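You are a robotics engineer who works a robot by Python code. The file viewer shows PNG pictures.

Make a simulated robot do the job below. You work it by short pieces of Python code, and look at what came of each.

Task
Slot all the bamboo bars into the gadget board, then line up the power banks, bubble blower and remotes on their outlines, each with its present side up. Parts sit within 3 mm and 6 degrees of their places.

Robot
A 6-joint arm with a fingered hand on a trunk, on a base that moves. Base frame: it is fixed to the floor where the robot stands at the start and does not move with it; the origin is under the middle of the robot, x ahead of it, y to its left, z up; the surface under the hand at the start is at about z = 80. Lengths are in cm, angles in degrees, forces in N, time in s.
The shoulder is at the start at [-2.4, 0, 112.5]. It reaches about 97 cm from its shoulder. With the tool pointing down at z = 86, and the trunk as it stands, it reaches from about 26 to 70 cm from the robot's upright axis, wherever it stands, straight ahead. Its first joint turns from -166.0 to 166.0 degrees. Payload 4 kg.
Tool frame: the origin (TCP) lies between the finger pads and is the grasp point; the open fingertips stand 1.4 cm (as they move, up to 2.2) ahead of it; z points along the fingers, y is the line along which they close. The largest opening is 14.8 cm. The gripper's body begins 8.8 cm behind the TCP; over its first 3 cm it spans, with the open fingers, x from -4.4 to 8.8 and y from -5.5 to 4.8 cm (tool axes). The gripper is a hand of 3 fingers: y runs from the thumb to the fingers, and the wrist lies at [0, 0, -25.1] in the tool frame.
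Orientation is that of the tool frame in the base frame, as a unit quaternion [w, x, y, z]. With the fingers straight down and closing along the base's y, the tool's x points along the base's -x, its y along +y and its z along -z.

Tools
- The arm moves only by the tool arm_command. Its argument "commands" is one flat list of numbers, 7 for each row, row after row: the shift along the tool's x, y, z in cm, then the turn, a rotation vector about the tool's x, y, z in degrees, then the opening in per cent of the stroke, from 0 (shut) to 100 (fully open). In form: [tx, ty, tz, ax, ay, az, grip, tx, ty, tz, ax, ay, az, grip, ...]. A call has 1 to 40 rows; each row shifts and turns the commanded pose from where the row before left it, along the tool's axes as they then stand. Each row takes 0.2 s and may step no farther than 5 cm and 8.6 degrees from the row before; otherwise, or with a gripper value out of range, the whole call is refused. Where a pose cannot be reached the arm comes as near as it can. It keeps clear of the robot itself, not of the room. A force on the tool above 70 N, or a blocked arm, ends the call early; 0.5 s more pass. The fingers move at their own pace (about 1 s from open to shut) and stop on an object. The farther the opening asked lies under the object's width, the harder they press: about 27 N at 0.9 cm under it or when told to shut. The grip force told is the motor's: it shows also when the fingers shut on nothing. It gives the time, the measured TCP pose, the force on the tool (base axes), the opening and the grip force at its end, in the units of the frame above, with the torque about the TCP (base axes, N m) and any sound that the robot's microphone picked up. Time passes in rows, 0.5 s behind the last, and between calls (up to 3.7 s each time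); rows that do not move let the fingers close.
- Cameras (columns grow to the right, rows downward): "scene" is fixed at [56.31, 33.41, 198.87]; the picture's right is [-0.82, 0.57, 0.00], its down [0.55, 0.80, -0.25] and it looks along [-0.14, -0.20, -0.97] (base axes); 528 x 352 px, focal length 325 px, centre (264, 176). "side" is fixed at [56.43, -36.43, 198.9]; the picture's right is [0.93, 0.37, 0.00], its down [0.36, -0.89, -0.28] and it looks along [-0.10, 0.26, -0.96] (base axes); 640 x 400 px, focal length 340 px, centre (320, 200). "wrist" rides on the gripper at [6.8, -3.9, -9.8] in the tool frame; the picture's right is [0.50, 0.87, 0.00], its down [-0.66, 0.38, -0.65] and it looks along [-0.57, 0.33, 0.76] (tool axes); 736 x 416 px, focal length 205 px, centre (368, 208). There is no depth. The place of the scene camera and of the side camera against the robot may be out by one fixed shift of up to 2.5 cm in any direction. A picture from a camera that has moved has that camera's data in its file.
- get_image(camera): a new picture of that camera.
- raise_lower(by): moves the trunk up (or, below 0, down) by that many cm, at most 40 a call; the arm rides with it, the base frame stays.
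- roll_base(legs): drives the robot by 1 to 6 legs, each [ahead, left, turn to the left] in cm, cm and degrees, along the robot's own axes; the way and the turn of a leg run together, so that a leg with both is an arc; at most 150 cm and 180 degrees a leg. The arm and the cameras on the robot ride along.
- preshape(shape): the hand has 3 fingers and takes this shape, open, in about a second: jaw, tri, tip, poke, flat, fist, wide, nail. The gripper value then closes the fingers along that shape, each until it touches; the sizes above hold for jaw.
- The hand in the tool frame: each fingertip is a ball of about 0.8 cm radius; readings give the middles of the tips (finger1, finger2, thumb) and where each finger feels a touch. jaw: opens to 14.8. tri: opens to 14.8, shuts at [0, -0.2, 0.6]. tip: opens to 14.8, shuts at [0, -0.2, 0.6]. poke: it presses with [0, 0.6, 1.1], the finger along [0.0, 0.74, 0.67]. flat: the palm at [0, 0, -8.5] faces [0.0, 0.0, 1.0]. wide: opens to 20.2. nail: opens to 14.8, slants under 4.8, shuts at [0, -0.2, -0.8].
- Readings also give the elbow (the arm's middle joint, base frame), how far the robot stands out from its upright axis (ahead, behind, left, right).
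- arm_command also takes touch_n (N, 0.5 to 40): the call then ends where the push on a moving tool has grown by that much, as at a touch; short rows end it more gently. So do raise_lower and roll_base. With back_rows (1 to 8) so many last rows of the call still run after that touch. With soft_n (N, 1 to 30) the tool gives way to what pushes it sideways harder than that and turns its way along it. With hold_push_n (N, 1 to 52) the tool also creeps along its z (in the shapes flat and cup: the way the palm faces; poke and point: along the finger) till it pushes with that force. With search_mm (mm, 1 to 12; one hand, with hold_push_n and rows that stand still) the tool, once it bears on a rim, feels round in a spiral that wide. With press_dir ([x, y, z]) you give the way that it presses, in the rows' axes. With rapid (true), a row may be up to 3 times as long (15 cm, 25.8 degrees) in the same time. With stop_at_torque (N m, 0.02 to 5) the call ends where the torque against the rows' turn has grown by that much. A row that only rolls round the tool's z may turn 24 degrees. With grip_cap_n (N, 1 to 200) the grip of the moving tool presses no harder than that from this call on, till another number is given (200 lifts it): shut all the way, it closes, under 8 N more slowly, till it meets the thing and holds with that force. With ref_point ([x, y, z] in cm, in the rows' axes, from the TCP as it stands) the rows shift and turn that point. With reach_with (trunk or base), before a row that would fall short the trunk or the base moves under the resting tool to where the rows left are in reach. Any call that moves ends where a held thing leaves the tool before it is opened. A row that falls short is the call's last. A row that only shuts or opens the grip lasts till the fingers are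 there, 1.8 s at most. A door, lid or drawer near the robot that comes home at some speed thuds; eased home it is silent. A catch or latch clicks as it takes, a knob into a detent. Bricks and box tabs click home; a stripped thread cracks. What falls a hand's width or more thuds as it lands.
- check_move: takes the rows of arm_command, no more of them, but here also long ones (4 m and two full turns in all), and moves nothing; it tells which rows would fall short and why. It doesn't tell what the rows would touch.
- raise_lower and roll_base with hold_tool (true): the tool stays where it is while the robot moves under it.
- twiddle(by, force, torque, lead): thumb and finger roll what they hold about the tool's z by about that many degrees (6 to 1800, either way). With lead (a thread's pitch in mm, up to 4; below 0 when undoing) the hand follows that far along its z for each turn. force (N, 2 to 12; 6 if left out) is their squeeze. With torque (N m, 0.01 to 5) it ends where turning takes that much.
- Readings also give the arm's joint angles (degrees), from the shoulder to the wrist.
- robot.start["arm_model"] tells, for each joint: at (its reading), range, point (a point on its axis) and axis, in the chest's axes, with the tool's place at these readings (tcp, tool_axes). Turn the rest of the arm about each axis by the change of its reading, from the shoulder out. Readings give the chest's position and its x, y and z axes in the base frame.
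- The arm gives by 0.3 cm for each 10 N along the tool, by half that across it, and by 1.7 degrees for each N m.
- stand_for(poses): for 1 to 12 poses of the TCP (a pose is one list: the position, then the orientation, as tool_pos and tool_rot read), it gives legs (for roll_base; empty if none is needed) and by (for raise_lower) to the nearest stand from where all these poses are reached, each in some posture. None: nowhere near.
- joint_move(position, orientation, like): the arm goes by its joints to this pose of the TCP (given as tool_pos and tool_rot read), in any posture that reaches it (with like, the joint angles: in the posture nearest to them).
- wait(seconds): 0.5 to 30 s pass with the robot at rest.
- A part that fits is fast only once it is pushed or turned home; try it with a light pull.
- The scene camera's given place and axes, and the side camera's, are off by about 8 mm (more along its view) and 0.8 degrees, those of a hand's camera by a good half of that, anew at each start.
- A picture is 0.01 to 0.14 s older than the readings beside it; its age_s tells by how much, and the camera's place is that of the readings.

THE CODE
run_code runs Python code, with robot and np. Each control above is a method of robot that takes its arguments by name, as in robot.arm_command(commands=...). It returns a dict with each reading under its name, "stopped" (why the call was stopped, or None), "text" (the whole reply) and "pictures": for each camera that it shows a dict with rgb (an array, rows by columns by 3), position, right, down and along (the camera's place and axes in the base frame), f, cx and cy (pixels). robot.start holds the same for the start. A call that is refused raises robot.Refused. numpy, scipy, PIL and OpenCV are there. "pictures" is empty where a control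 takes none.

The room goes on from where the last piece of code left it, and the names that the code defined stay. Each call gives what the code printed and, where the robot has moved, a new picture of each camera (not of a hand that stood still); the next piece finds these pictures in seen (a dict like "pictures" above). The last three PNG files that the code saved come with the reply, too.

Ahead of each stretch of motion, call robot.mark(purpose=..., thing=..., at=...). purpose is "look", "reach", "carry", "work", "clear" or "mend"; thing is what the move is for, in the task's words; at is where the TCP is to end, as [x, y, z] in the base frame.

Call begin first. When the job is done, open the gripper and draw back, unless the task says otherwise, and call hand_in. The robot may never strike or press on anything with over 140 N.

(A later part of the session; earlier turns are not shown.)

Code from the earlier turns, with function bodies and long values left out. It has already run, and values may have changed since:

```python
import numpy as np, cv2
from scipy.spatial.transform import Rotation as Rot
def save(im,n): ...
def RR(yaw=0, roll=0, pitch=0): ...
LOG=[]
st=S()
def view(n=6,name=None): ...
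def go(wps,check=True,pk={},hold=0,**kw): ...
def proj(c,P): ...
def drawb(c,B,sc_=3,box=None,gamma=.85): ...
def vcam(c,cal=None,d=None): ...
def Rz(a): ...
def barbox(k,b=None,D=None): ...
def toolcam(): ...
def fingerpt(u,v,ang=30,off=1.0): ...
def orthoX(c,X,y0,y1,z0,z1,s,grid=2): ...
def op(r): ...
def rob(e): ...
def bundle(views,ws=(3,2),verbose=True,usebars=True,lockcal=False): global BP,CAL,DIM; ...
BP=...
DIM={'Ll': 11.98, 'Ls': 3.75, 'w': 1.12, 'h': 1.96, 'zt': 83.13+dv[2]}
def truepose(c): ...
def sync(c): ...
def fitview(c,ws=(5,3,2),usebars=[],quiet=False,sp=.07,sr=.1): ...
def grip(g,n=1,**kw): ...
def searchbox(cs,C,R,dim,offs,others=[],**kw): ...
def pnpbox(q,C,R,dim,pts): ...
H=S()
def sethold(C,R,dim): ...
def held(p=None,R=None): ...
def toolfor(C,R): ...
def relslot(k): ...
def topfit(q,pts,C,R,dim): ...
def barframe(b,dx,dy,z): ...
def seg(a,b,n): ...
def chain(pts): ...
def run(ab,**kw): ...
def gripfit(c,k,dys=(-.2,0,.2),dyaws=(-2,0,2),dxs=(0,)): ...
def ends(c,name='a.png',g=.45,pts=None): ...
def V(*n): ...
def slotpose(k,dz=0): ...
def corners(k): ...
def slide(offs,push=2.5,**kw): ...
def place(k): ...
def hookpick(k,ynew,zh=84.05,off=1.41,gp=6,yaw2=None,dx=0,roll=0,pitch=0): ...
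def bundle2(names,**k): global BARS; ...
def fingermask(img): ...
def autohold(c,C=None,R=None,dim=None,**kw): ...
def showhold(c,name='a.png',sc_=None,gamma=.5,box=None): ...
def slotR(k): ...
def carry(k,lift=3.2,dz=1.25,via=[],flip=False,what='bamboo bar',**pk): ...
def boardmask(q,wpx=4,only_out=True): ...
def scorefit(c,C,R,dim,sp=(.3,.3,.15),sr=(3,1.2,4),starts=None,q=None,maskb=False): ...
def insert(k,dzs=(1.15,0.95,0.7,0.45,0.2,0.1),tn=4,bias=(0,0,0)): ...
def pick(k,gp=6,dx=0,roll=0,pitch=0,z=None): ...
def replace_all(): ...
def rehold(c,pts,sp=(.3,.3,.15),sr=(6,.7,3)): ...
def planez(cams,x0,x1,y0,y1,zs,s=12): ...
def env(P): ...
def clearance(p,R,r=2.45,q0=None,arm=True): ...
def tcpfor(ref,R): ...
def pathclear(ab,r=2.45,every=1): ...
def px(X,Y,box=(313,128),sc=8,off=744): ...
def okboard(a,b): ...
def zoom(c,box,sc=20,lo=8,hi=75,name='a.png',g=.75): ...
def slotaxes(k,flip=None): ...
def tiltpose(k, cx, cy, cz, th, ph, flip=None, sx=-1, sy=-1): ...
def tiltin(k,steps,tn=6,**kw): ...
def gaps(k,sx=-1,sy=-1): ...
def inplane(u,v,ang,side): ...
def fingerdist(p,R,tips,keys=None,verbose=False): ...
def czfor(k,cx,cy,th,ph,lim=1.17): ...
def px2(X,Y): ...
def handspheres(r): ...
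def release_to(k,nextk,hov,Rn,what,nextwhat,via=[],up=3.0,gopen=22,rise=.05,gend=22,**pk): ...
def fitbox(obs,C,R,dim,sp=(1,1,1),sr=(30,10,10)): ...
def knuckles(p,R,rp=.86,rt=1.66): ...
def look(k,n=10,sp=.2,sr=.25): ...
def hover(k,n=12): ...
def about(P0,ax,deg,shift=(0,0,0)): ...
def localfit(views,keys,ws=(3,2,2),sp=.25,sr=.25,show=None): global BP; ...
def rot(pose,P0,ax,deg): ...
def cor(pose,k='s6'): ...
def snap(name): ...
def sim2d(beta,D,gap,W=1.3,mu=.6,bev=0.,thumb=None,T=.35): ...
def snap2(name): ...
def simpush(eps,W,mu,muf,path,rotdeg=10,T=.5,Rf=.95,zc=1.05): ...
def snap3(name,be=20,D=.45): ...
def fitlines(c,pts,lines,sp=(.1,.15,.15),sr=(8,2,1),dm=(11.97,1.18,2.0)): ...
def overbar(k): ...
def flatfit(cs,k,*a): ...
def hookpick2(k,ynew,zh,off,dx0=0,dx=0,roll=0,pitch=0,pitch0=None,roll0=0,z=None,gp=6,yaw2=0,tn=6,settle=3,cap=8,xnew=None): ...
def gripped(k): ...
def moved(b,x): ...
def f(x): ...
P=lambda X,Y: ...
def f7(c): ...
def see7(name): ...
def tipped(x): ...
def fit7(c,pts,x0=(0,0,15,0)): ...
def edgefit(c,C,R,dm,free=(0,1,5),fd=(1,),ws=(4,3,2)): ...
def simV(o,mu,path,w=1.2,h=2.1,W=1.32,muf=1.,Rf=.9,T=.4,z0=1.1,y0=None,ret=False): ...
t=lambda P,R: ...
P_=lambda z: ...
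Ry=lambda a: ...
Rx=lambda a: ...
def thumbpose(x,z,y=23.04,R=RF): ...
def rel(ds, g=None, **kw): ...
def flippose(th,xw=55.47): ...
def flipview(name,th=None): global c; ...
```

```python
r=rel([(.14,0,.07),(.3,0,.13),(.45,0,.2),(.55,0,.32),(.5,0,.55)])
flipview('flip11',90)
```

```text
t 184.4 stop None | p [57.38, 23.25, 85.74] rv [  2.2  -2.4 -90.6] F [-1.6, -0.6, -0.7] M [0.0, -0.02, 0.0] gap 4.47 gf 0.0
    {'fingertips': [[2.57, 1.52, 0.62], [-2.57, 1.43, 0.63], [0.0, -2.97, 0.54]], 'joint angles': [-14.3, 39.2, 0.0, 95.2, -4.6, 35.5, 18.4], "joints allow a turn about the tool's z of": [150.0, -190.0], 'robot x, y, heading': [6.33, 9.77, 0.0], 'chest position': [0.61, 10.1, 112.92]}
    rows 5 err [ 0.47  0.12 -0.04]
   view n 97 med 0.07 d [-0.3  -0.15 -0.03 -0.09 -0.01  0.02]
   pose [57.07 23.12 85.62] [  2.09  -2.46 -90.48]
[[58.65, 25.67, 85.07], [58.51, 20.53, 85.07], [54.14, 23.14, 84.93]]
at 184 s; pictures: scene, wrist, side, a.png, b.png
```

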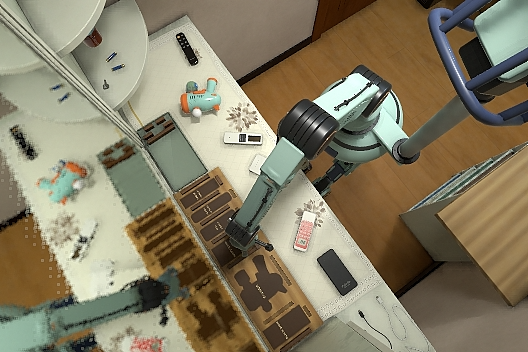

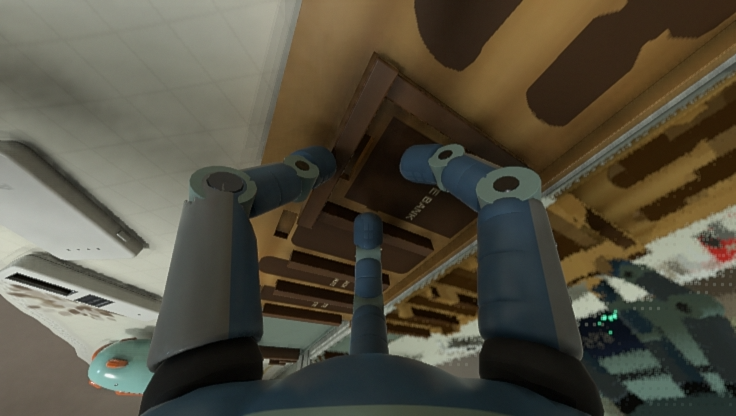

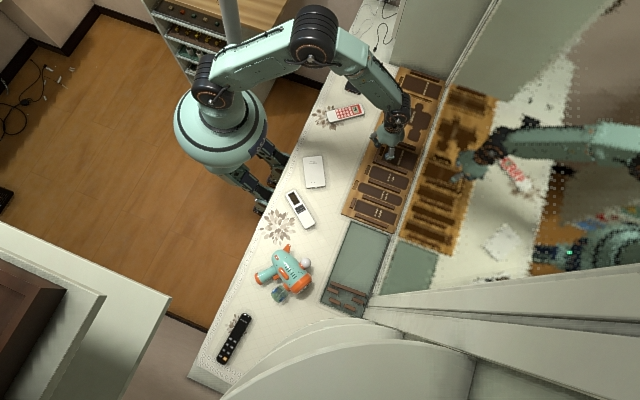

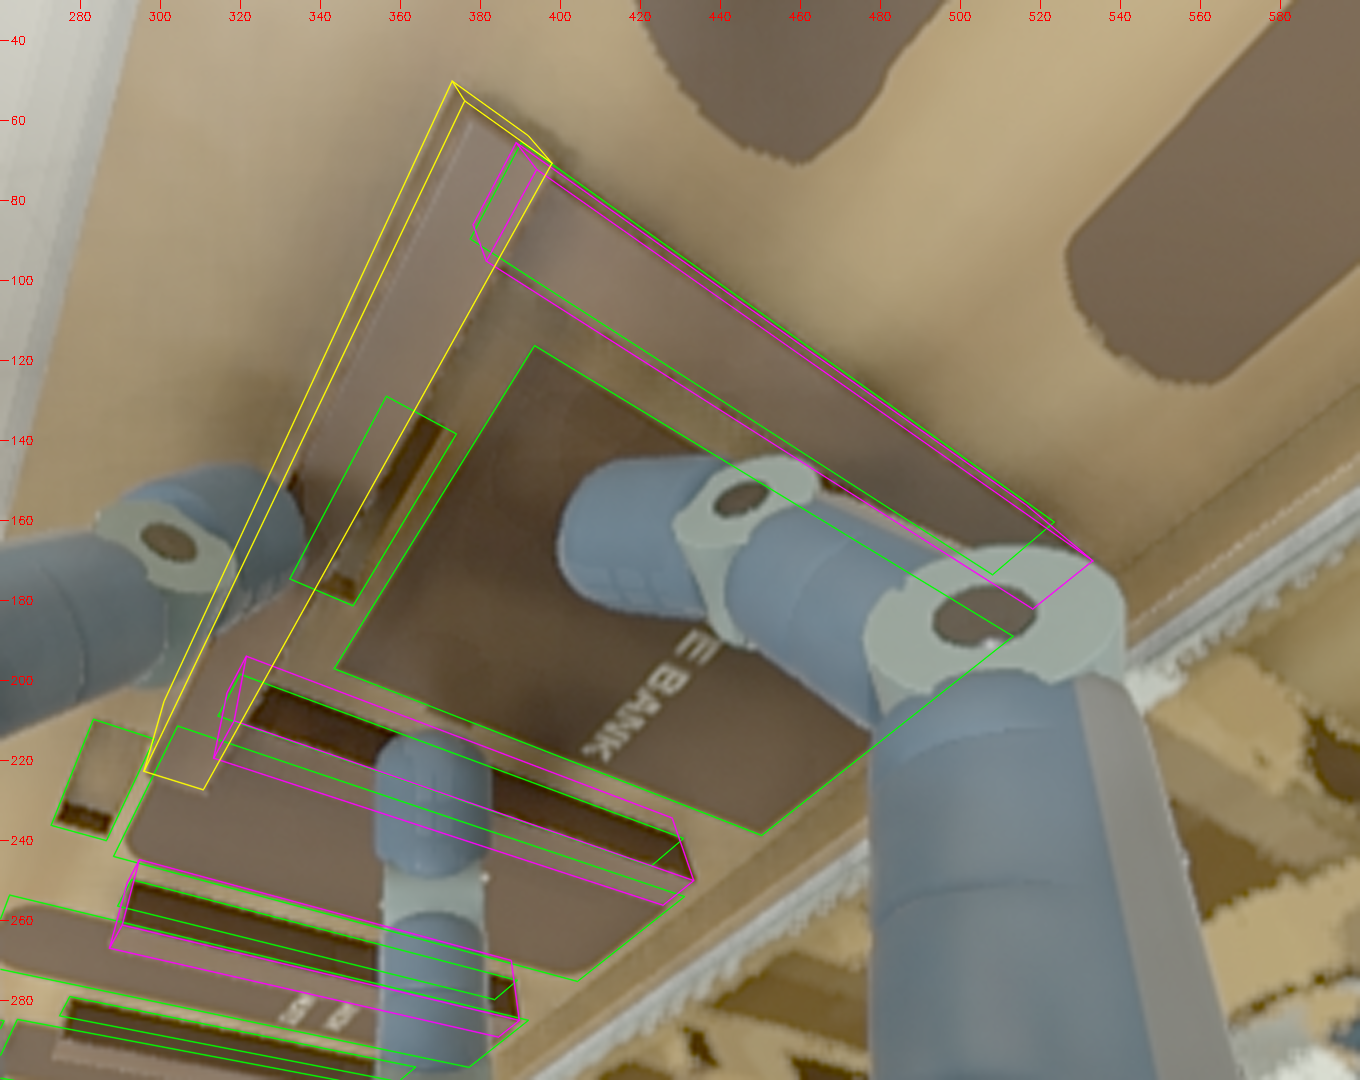

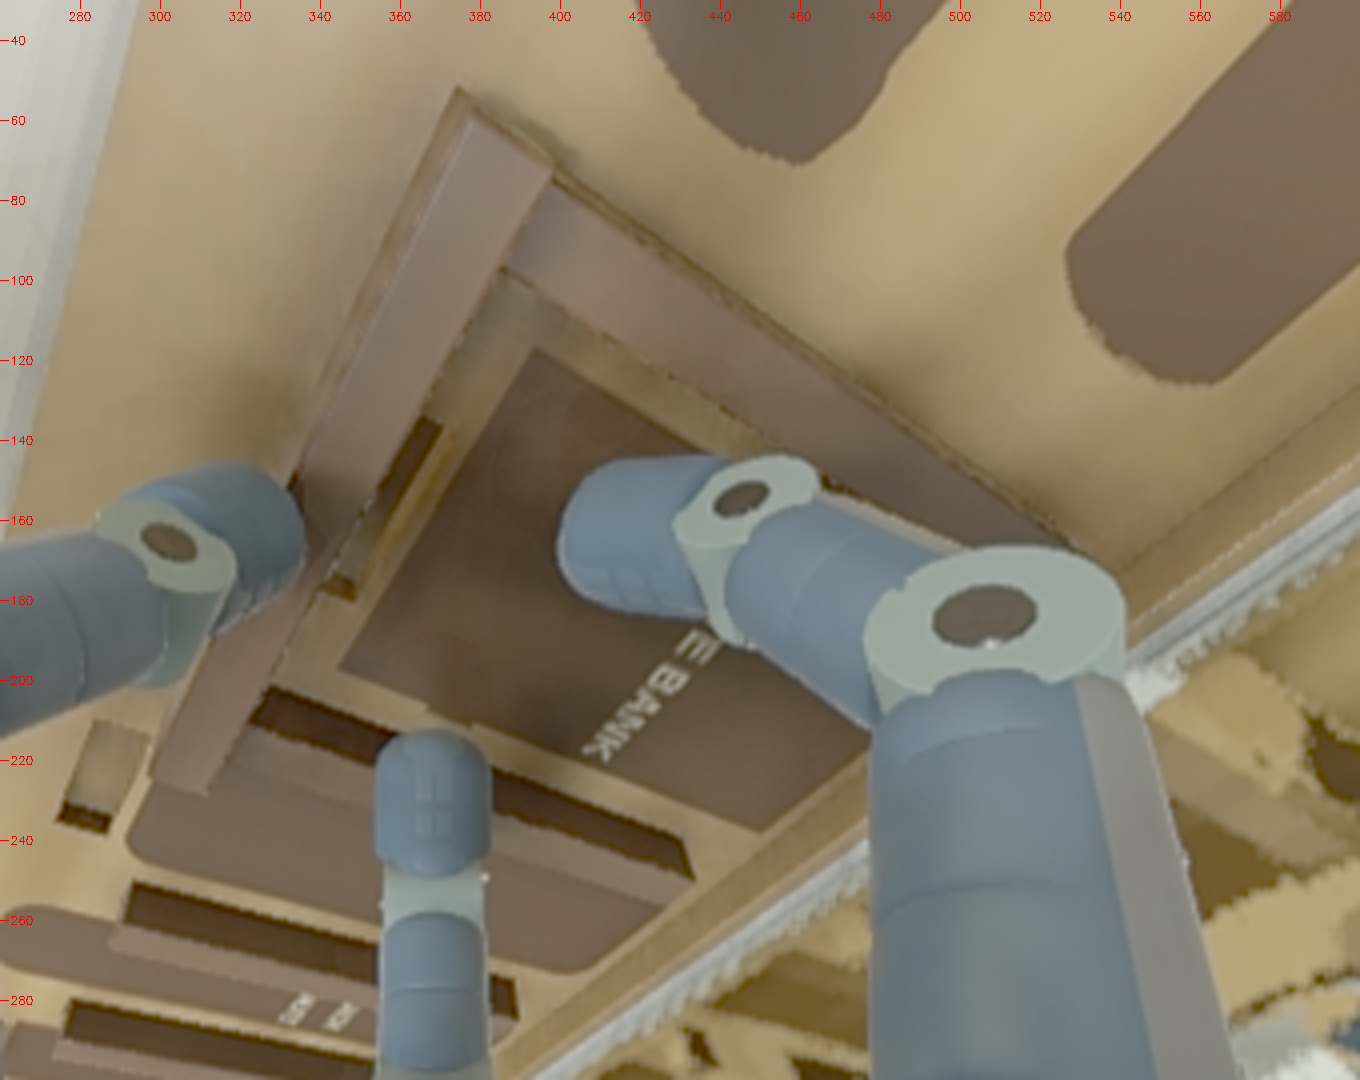

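```python
dmu=(DIM['Ll'],DIM['w'],DIM['h'])
Cu=np.array([54.92,22.95,81.65+DIM['h']/2])
robot.mark(purpose='reach',thing='bamboo bar',at=[55.4,22.95,83.9])
Ru=RR(-90)
ab=chain([([56.3,23.03,85.7],Rot.from_rotvec(Rot.from_matrix(Ru@st.R.T).as_rotvec()*.5).as_matrix()@st.R,26,1),([55.55,22.95,85.5],Ru,23,1),([55.42,22.95,84.6],None,22,1),([55.4,22.95,83.92],None,22,2),(None,None,22,1),(None,None,6,1)])
r=run(ab,touch_n=6,grip_cap_n=8)
c=view(8,'gripL7');c['held']=[(Cu,Rz(-90),np.array(dmu))];fitview(c,ws=(7,5,3,2),sp=.25,sr=.25);sync(c)
autohold(c,Cu+[0,0,.1],Rz(-90)@Rx(3),dmu,maskb=False);showhold(c)
```

```text
t 186.9 stop None | p [55.67, 23.08, 83.88] rv [  0.1   0.3 -90. ] F [-0.3, -0.2, 0.2] M [0.02, 0.03, 0.01] gap 1.8 gf 8.6
    {'mean force': [-0.27, -0.08, -0.14], 'fingertips': [[0.68, 0.56, 0.29], [-0.74, 0.61, 0.27], [-0.03, -1.71, 0.57]], 'touch': [[0.62, 0.19, 0.26], [-0.64, 0.13, 0.27], [0.1, -1.23, 0.52]], 'joint angles': [-14.0, 40.6, 0.0, 96.2, -2.8, 35.9, 16.2], "joints allow a turn about the tool's z of": [150.0, -190.0], 'robot x, y, heading': [6.33, 9.77, 0.0], 'chest position': [0.6, 10.1, 112.92]}
    rows 7 err [ 0.27  0.13 -0.04]
   view n 90 med 0.07 d [-0.29 -0.19 -0.01 -0.11 -0.01 -0.01]
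   pose [55.38 22.98 83.89] [ 1.000e-02  1.400e-01 -8.995e+01]
   scorefit [ 0.02  0.   -0.04 -0.24 -1.22 -0.41] score 0.589
   bar [54.93 22.93 82.72] [  1.2  -3.1 -90.4] tips in bar [[-0.72, 1.05, 0.85], [0.7, 1.12, 0.83], [0.0, -1.22, 0.66]]
at 187 s; pictures: scene, wrist, side, a.png
```

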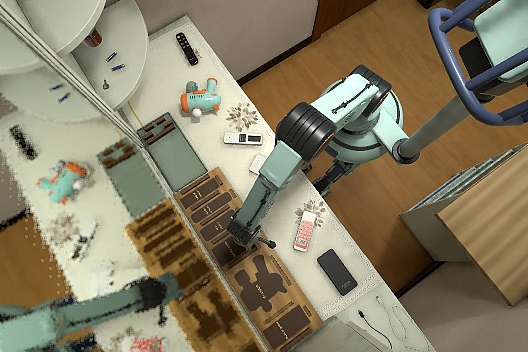

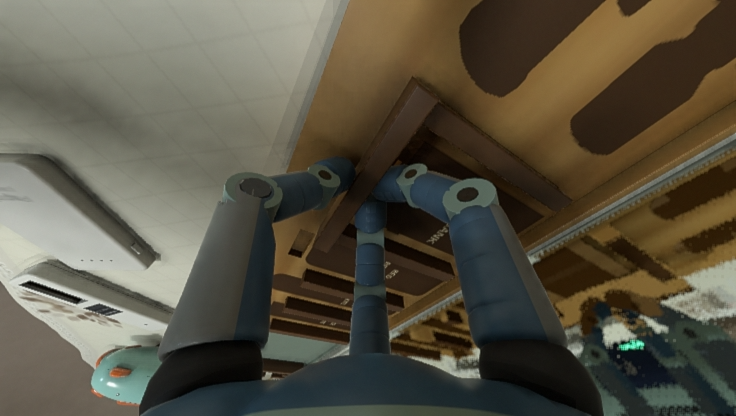

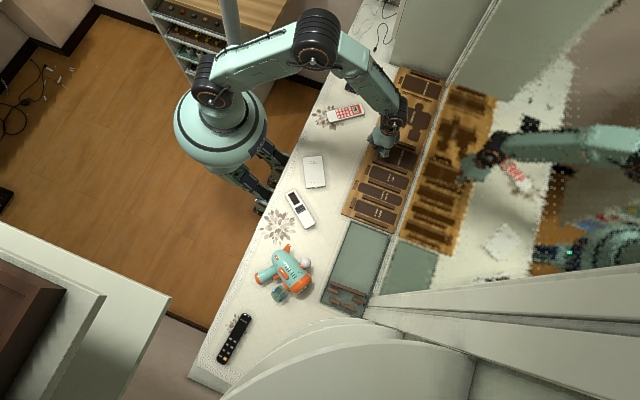

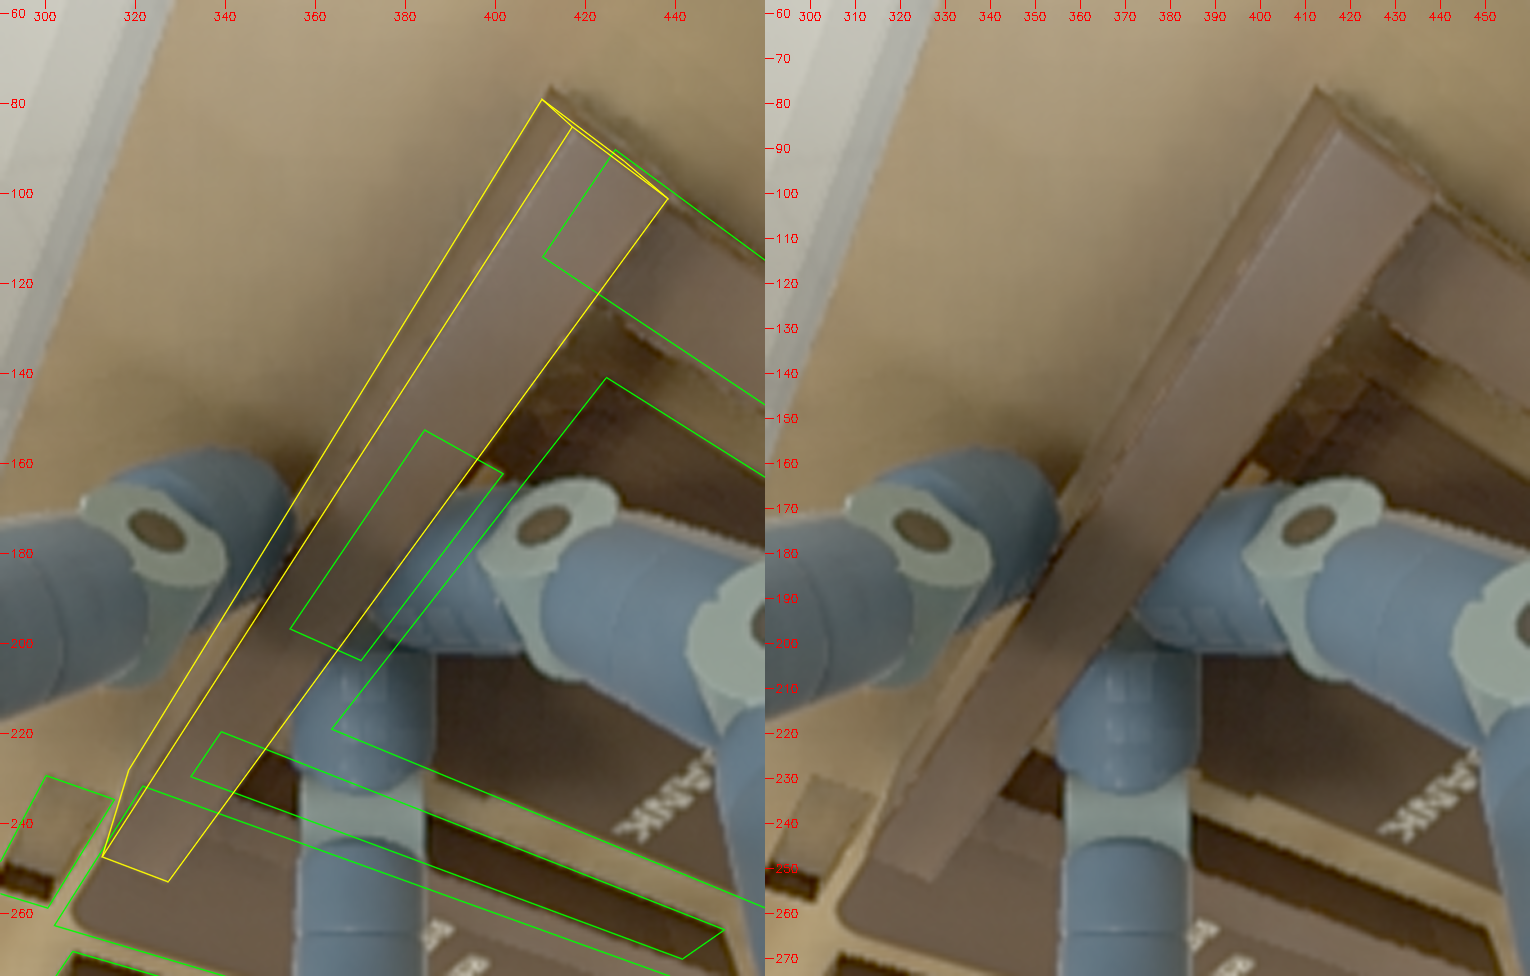

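```python
sethold(np.array([54.93,22.95,82.68]),Rz(-90.2)@Rx(3.5),dmu)
Cs,Rs=slotpose('t5',1.25);Rs=Rs@Rz(180);pt,Rt=toolfor(Cs,Rs);print(pt)
robot.mark(purpose='carry',thing='bamboo bar',at=[float(x) for x in (pt-[0,0,.95]).round(1)])
p0=st.p.copy()
r=go([(p0+[-.45,0,.35],None,None),(p0+[-1.0,.5,1.6],None,None),([pt[0],pt[1]-2,p0[2]+1.6],Rt,None),(pt,Rt,None)],pk=dict(blend=1.2),hold=1)
c=hover('t5')
```

```text
[53.45074406 39.26920061 84.29582268]
t 189.0 stop None | p [53.68, 39.34, 84.46] rv [ -2.7   3.1 -89.6] F [-0.2, -0.1, -0.3] M [-0.02, -0.03, -0.01] gap 1.77 gf 7.9
    {'fingertips': [[0.68, 0.56, 0.29], [-0.74, 0.61, 0.27], [-0.03, -1.71, 0.57]], 'touch': [[0.59, 0.07, 0.34], [-0.59, 0.14, 0.37], [0.05, -1.19, 0.49]], 'joint angles': [-29.6, 47.2, 0.0, 81.9, -2.4, 47.3, 30.8], "joints allow a turn about the tool's z of": [140.0, -200.0], 'robot x, y, heading': [6.33, 9.77, 0.0], 'chest position': [0.6, 10.09, 112.92]}
    rows 9 err [0.23 0.07 0.16] [0.14 0.06 0.07]
   view n 142 med 0.19 d [-0.32  0.02 -0.12 -0.4  -0.03 -0.02]
   pose [53.37 39.44 84.29] [ -2.96   2.7  -89.63]
   bar in slot axes [-0.17 -0.08  1.25] [-0.  -0.3  0.1]
   corners (x,y,z in slot; walls at 6.05, .65) [[-6.16, -0.69, 0.43], [-6.16, 0.51, 0.43], [5.84, -0.67, 0.49], [5.84, 0.53, 0.49]]
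at 189 s; pictures: scene, wrist, side, a.png
```

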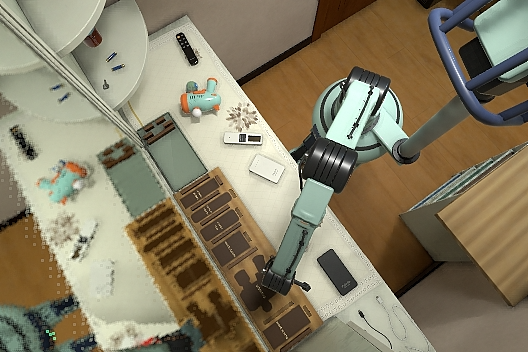

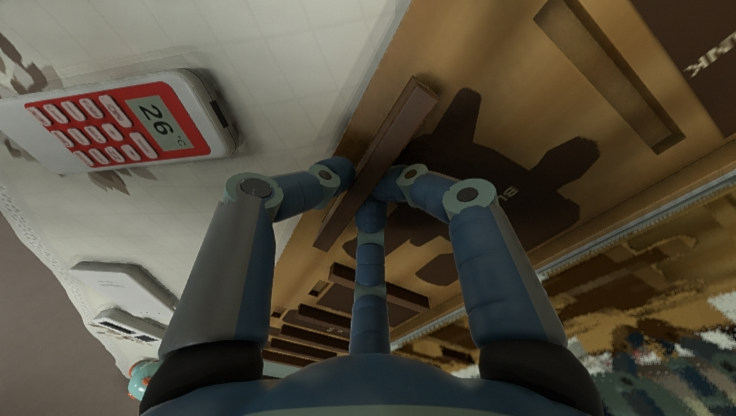

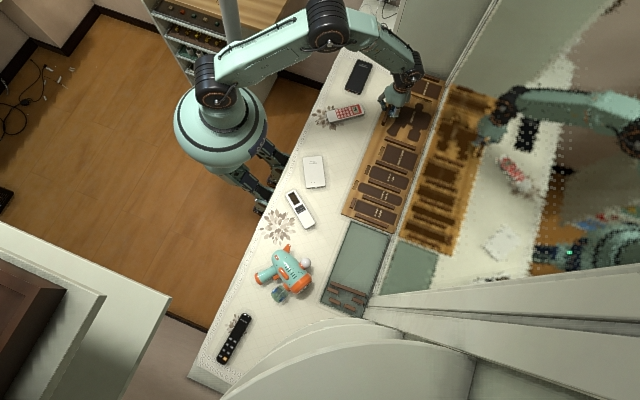

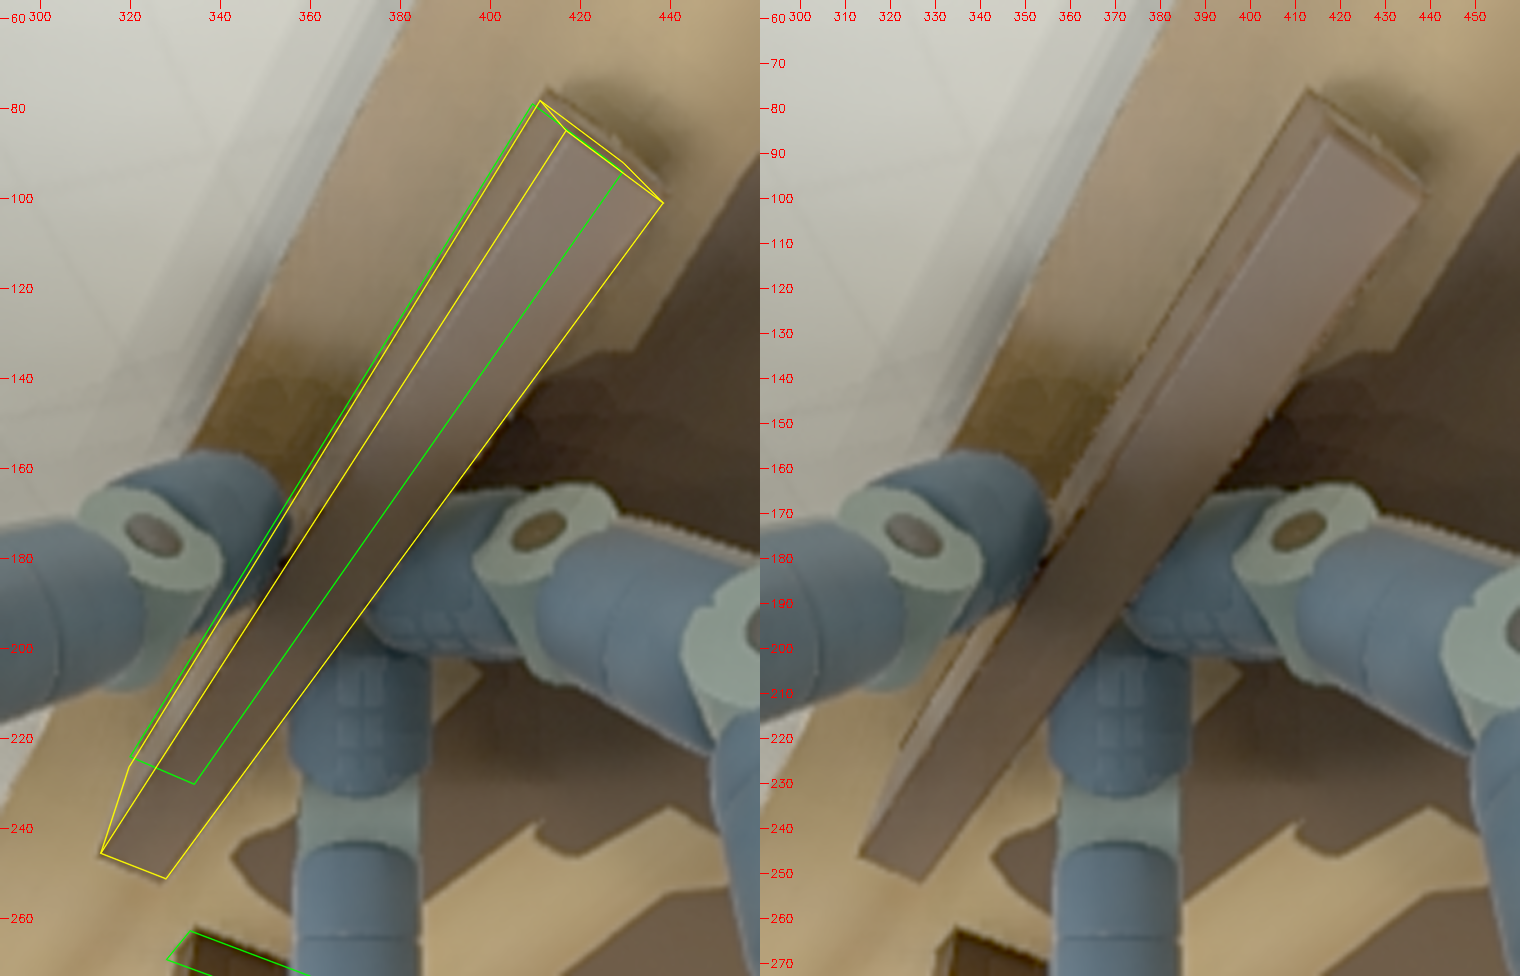

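```python
save(drawb(vcam(c),BP,2,None,.5),'a.png')
Ct=slotpose('t5')[0];Ct[2]=BP['z']
for i,v in enumerate(LOG):
    if not v.get('fitted'): continue
    q=vcam(v);P=Ct+np.array([[0,-6,0],[0,6,0]]);uv=proj(q,P);z=(P-q['position'])@q['along']
    if z.min()>1 and ((uv>0)&(uv<[736,416])).all(1).any(): print(i,v['name'],uv.round(0).tolist(),np.linalg.norm(P-q['position'],axis=1).round(0),v['d'].round(2))
```

```text
0 start [[475.0, 265.0], [502.0, 276.0]] [70. 79.] [ 0.   -0.02  0.01  0.06 -0.05 -0.04]
1 afterbase [[467.0, 243.0], [498.0, 256.0]] [60. 69.] [-0.01  0.02  0.08  0.06 -0.06 -0.05]
2 in1 [[574.0, 247.0], [608.0, 267.0]] [50. 61.] [ 0.01  0.09  0.06  0.03  0.03 -0.05]
22 overs2 [[681.0, 223.0], [737.0, 272.0]] [29. 40.] [-0.05 -0.04 -0.06  0.04  0.02 -0.01]
23 ins2 [[695.0, 233.0], [747.0, 282.0]] [29. 40.] [-0.08 -0.19  0.03 -0.01  0.1  -0.07]
26 overs3 [[633.0, 179.0], [706.0, 246.0]] [22. 33.] [ 0.05  0.01 -0.05  0.01 -0.01 -0.06]
27 ins3 [[652.0, 193.0], [726.0, 262.0]] [21. 32.] [ 0.09 -0.21  0.04  0.01 -0.01 -0.05]
30 overs4 [[528.0, 88.0], [627.0, 183.0]] [15. 24.] [ 0.02 -0.09 -0.02  0.01 -0.01  0.01]
31 ins4 [[545.0, 96.0], [668.0, 209.0]] [14. 23.] [ 0.04 -0.03 -0.03  0.01 -0.08 -0.06]
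47 gripL6 [[698.0, 277.0], [712.0, 288.0]] [61. 73.] [ 0.   -0.1  -0.08 -0.08 -0.28  0.1 ]
48 liftL6 [[677.0, 257.0], [692.0, 270.0]] [61. 72.] [-0.02 -0.09 -0.05 -0.06 -0.21  0.21]
60 mendS1 [[610.0, 280.0], [649.0, 301.0]] [41. 52.] [-0.21 -0.33  0.01 -0.05 -0.08  0.02]
70 L7over [[726.0, 315.0], [740.0, 331.0]] [61. 72.] [-0.13 -0.25 -0.15  0.19  0.14  0.05]
71 L7fl [[717.0, 336.0], [729.0, 351.0]] [61. 73.] [-0.12 -0.32 -0.09  0.24  0.06  0.01]
73 liftL7 [[695.0, 317.0], [709.0, 333.0]] [61. 73.] [-0.16 -0.36 -0.1   0.28  0.18  0.01]
90 overt5 [[327.0, 227.0], [419.0, 88.0]] [18. 13.] [-0.32  0.02 -0.12 -0.4  -0.03 -0.02]
at 189 s; pictures: a.png
```

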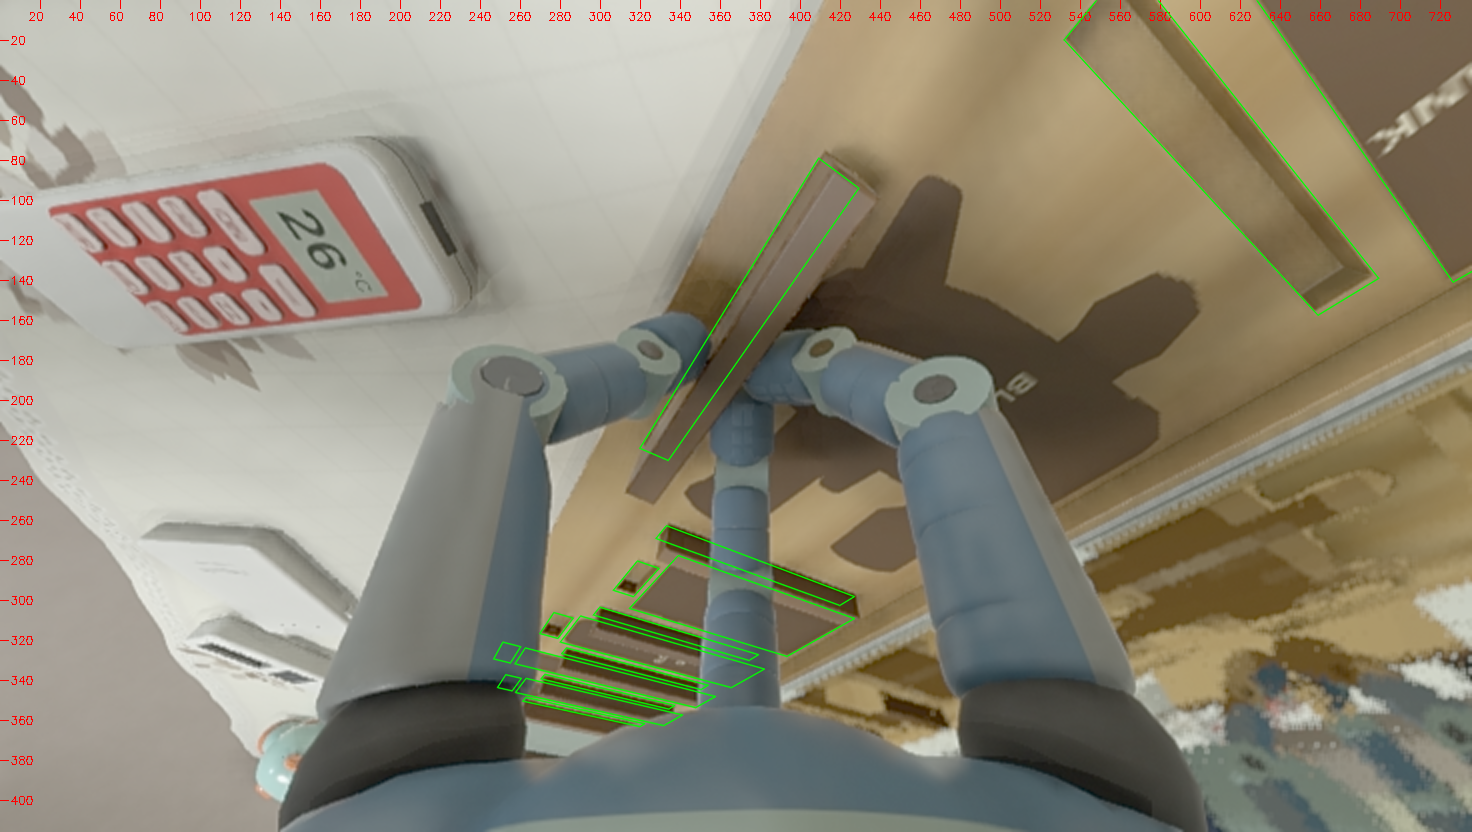

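```python
print([(i,v['name']) for i,v in enumerate(LOG)])
BPold=dict(BP)
vs=[LOG[i] for i in (26,27,30,31)]+[v for v in LOG if v['name'] and v['name'].endswith('s6') and v.get('fitted')][:3]+[LOG[90]]
dold=[v['d'].copy() for v in vs]
localfit(vs,['s5','kb0','kb1','s6','t5x','t5y','t4x','t4y','kbx'])
print({k:round(float(BPold[k]),2) for k in ['s5','kb0','kb1','s6','t5x','t5y','t4x','t4y','kbx']})
v=LOG[31];save(drawb(vcam(v),BP,5,(500,50,736,250),.5),'a.png')
```

```text
[(0, 'start'), (1, 'afterbase'), (2, 'in1'), (3, 'overL1'), (4, 'atL1'), (5, 'gripL1'), (6, 'gripL1b'), (7, 'liftL1'), (8, 'overs0'), (9, 'ins0'), (10, 'ins0b'), (11, 'afters0'), (12, 'overL2'), (13, 'gripL2'), (14, 'overs1'), (15, 'overs1b'), (16, 'ins1'), (17, 'ins1'), (18, 'ins1'), (19, 'rel1'), (20, 'overL3'), (21, 'gripL3'), (22, 'overs2'), (23, 'ins2'), (24, 'overL4'), (25, 'gripL4'), (26, 'overs3'), (27, 'ins3'), (28, 'overL5'), (29, 'gripL5'), (30, 'overs4'), (31, 'ins4'), (32, 'overS1'), (33, 'gripS1'), (34, 'overt0'), (35, 'int0'), (36, 'int0'), (37, 't0rim'), (38, 'int0'), (39, 't0rim2'), (40, 'int0'), (41, 'int0'), (42, 'int0'), (43, 'int0'), (44, 'int0'), (45, 'int0'), (46, 'overL6'), (47, 'gripL6'), (48, 'liftL6'), (49, 'overs6'), (50, 'overs6b'), (51, 'ins6'), (52, 's6b'), (53, 's6c'), (54, 's6d'), (55, 's6e'), (56, 's6f'), (57, 's6g'), (58, 's6h'), (59, 's6i'), (60, 'mendS1'), (61, 'overL7'), (62, 'gripL7'), (63, 'L7flat'), (64, 'L7flip0'), (65, 'L7flip1'), (66, 'L7flip2'), (67, 'L7flip3'), (68, 'L7flip4'), (69, 'L7flip4b'), (70, 'L7over'), (71, 'L7fl'), (72, 'flatL7'), (73, 'liftL7'), (74, 'overflip'), (75, 'laid'), (76, 'atwall'), (77, 'atwall2'), (78, 'flip45'), (79, 'flip2'), (80, 'flip3'), (81, 'flip4'), (82, 'flip5'), (83, 'flip6'), (84, 'flip7'), (85, 'flip8'), (86, 'flip9'), (87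, 'flip10'), (88, 'flip11'), (89, 'gripL7'), (90, 'overt5')]
n [251, 217, 206, 208, 69, 71, 108] med [0.11, 0.13, 0.13, 0.11, 0.12, 0.19, 0.16] {'s5': 50.27, 'kb0': 51.93, 'kb1': 58.92, 's6': 60.31, 't5x': 52.92, 't5y': 39.23, 't4x': 53.07, 't4y': 55.31, 'kbx': 54.05}
overs3 [ 0.04  0.01 -0.05  0.01 -0.02 -0.06] [61.72 18.25 84.57] [61.55 18.2  84.63]
ins3 [ 0.05 -0.05  0.04  0.   -0.06 -0.03] [61.55 18.38 83.28] [61.5  18.4  83.19]
overs4 [ 0.02 -0.11 -0.03  0.04 -0.03  0.03] [61.61 28.46 84.39] [61.59 28.53 84.4 ]
ins4 [ 0.04 -0.04 -0.04  0.04 -0.14 -0.05] [61.51 28.75 83.28] [61.44 28.82 83.39]
overs6 [-0.3  -0.39  0.02 -0.13  0.08 -0.03] [60.22 59.74 85.07] [60.59 60.12 85.07]
ins6 [-0.26 -0.36  0.16 -0.05  0.08 -0.03] [60.12 60.03 84.  ] [60.34 60.26 83.8 ]
overt5 [-0.32 -0.11 -0.07 -0.23 -0.09 -0.01] [53.36 39.31 84.34] [53.68 39.34 84.46]
{'s5': 50.36, 'kb0': 52.0, 'kb1': 58.9, 's6': 60.29, 't5x': 52.92, 't5y': 39.24, 't4x': 53.11, 't4y': 55.31, 'kbx': 54.1}
at 189 s; pictures: b.png, a.png
```

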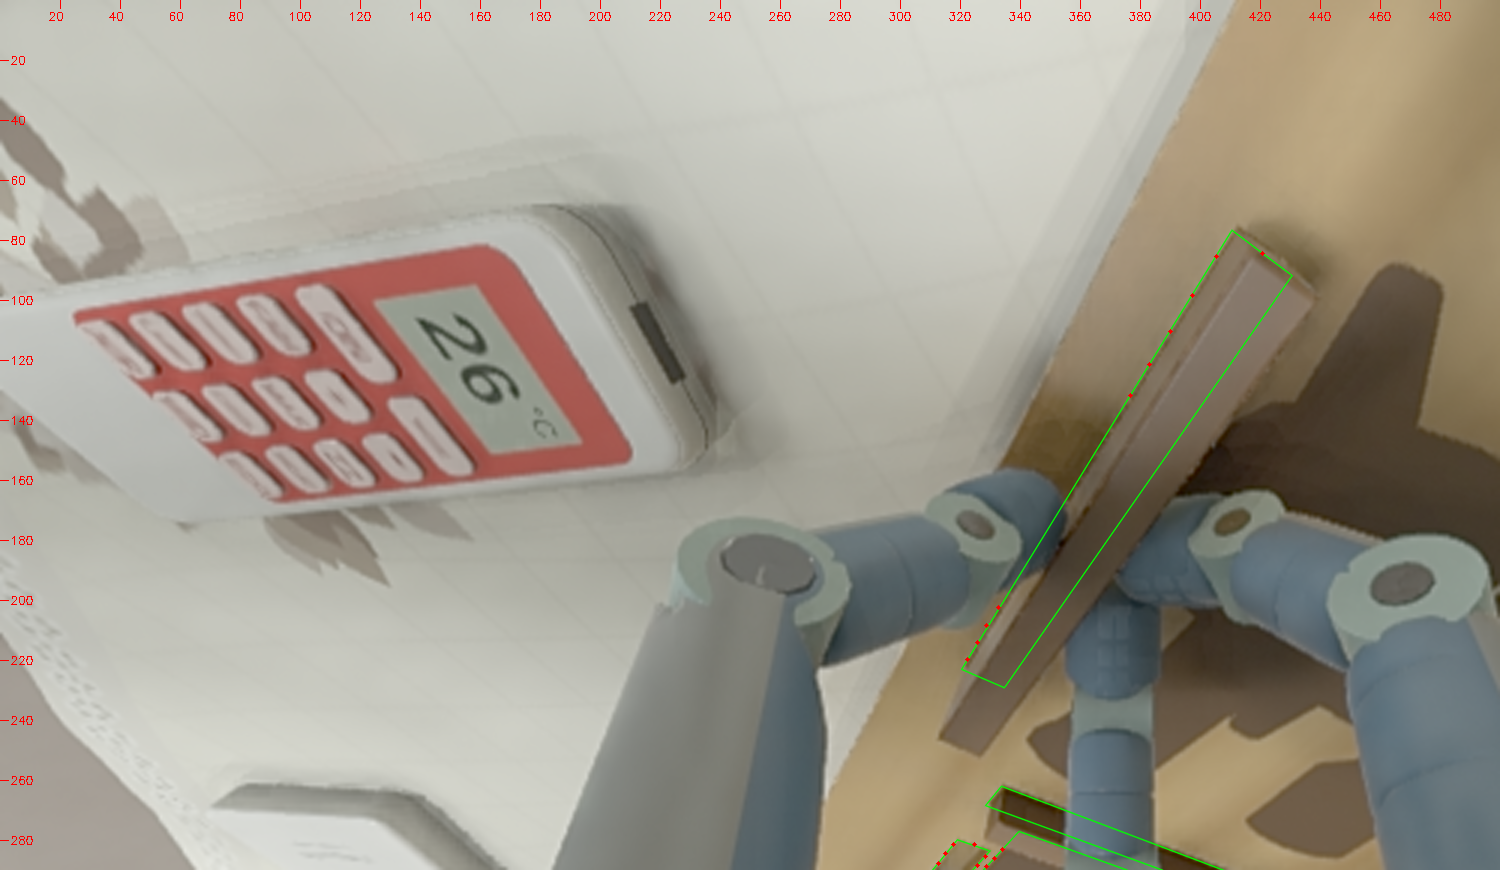

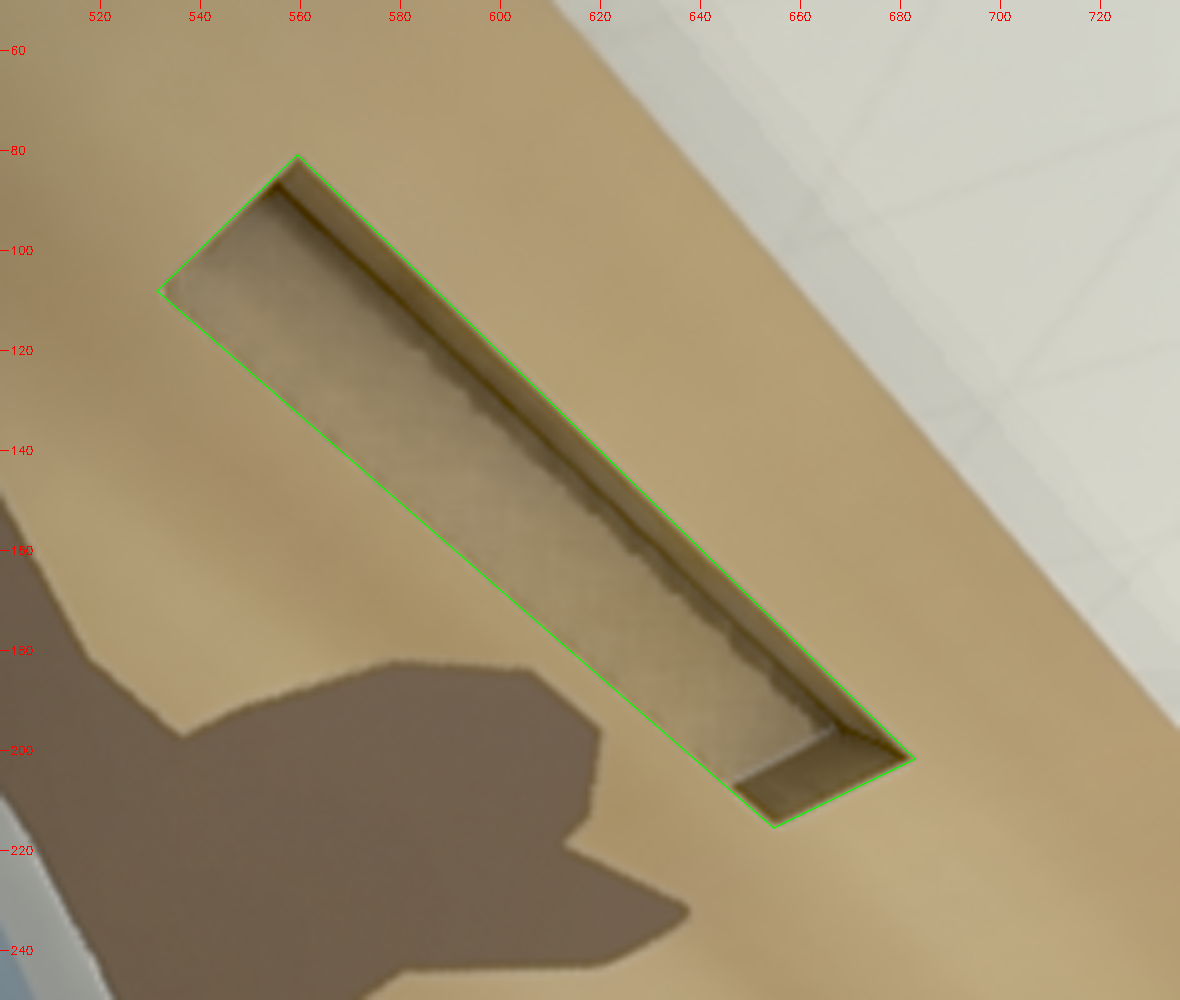

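```python
c=LOG[90];sync(c)
H0=(H.t.copy(),H.R.copy())
relslot('t5')
autohold(c,dim=np.array([11.99,1.18,2.03]),*held()[:2],sp=(.15,.1,.1),sr=(2,.5,1))
relslot('t5');gaps('t5');showhold(c)
print(H0[0],H.t)
ends(c,'b.png')
```

```text
pose [53.36 39.31 84.34] [ -2.78   2.79 -89.61]
   bar in slot axes [-0.05 -0.09  1.3 ] [ 0.  -0.1  0.1]
   scorefit [ 0.07  0.02 -0.    1.54 -0.41 -0.23] score 0.639
   bar [52.86 39.21 83.16] [  0.8  -1.6 -90.1] tips in bar [[-0.78, 1.06, 0.84], [0.64, 1.13, 0.84], [-0.05, -1.22, 0.76]]
   bar in slot axes [ 0.02 -0.07  1.29] [ 1.6 -0.5 -0.1]
   corners (x,y,z in slot; walls at 6.05, .65) [[-5.97, -0.63, 0.44], [-5.97, 0.57, 0.47], [6.03, -0.65, 0.54], [6.03, 0.55, 0.57]]
[-0.03019229 -0.45258222  1.21323832] [-0.10111669 -0.43229595  1.21616305]
at 189 s; pictures: a.png, b.png
```

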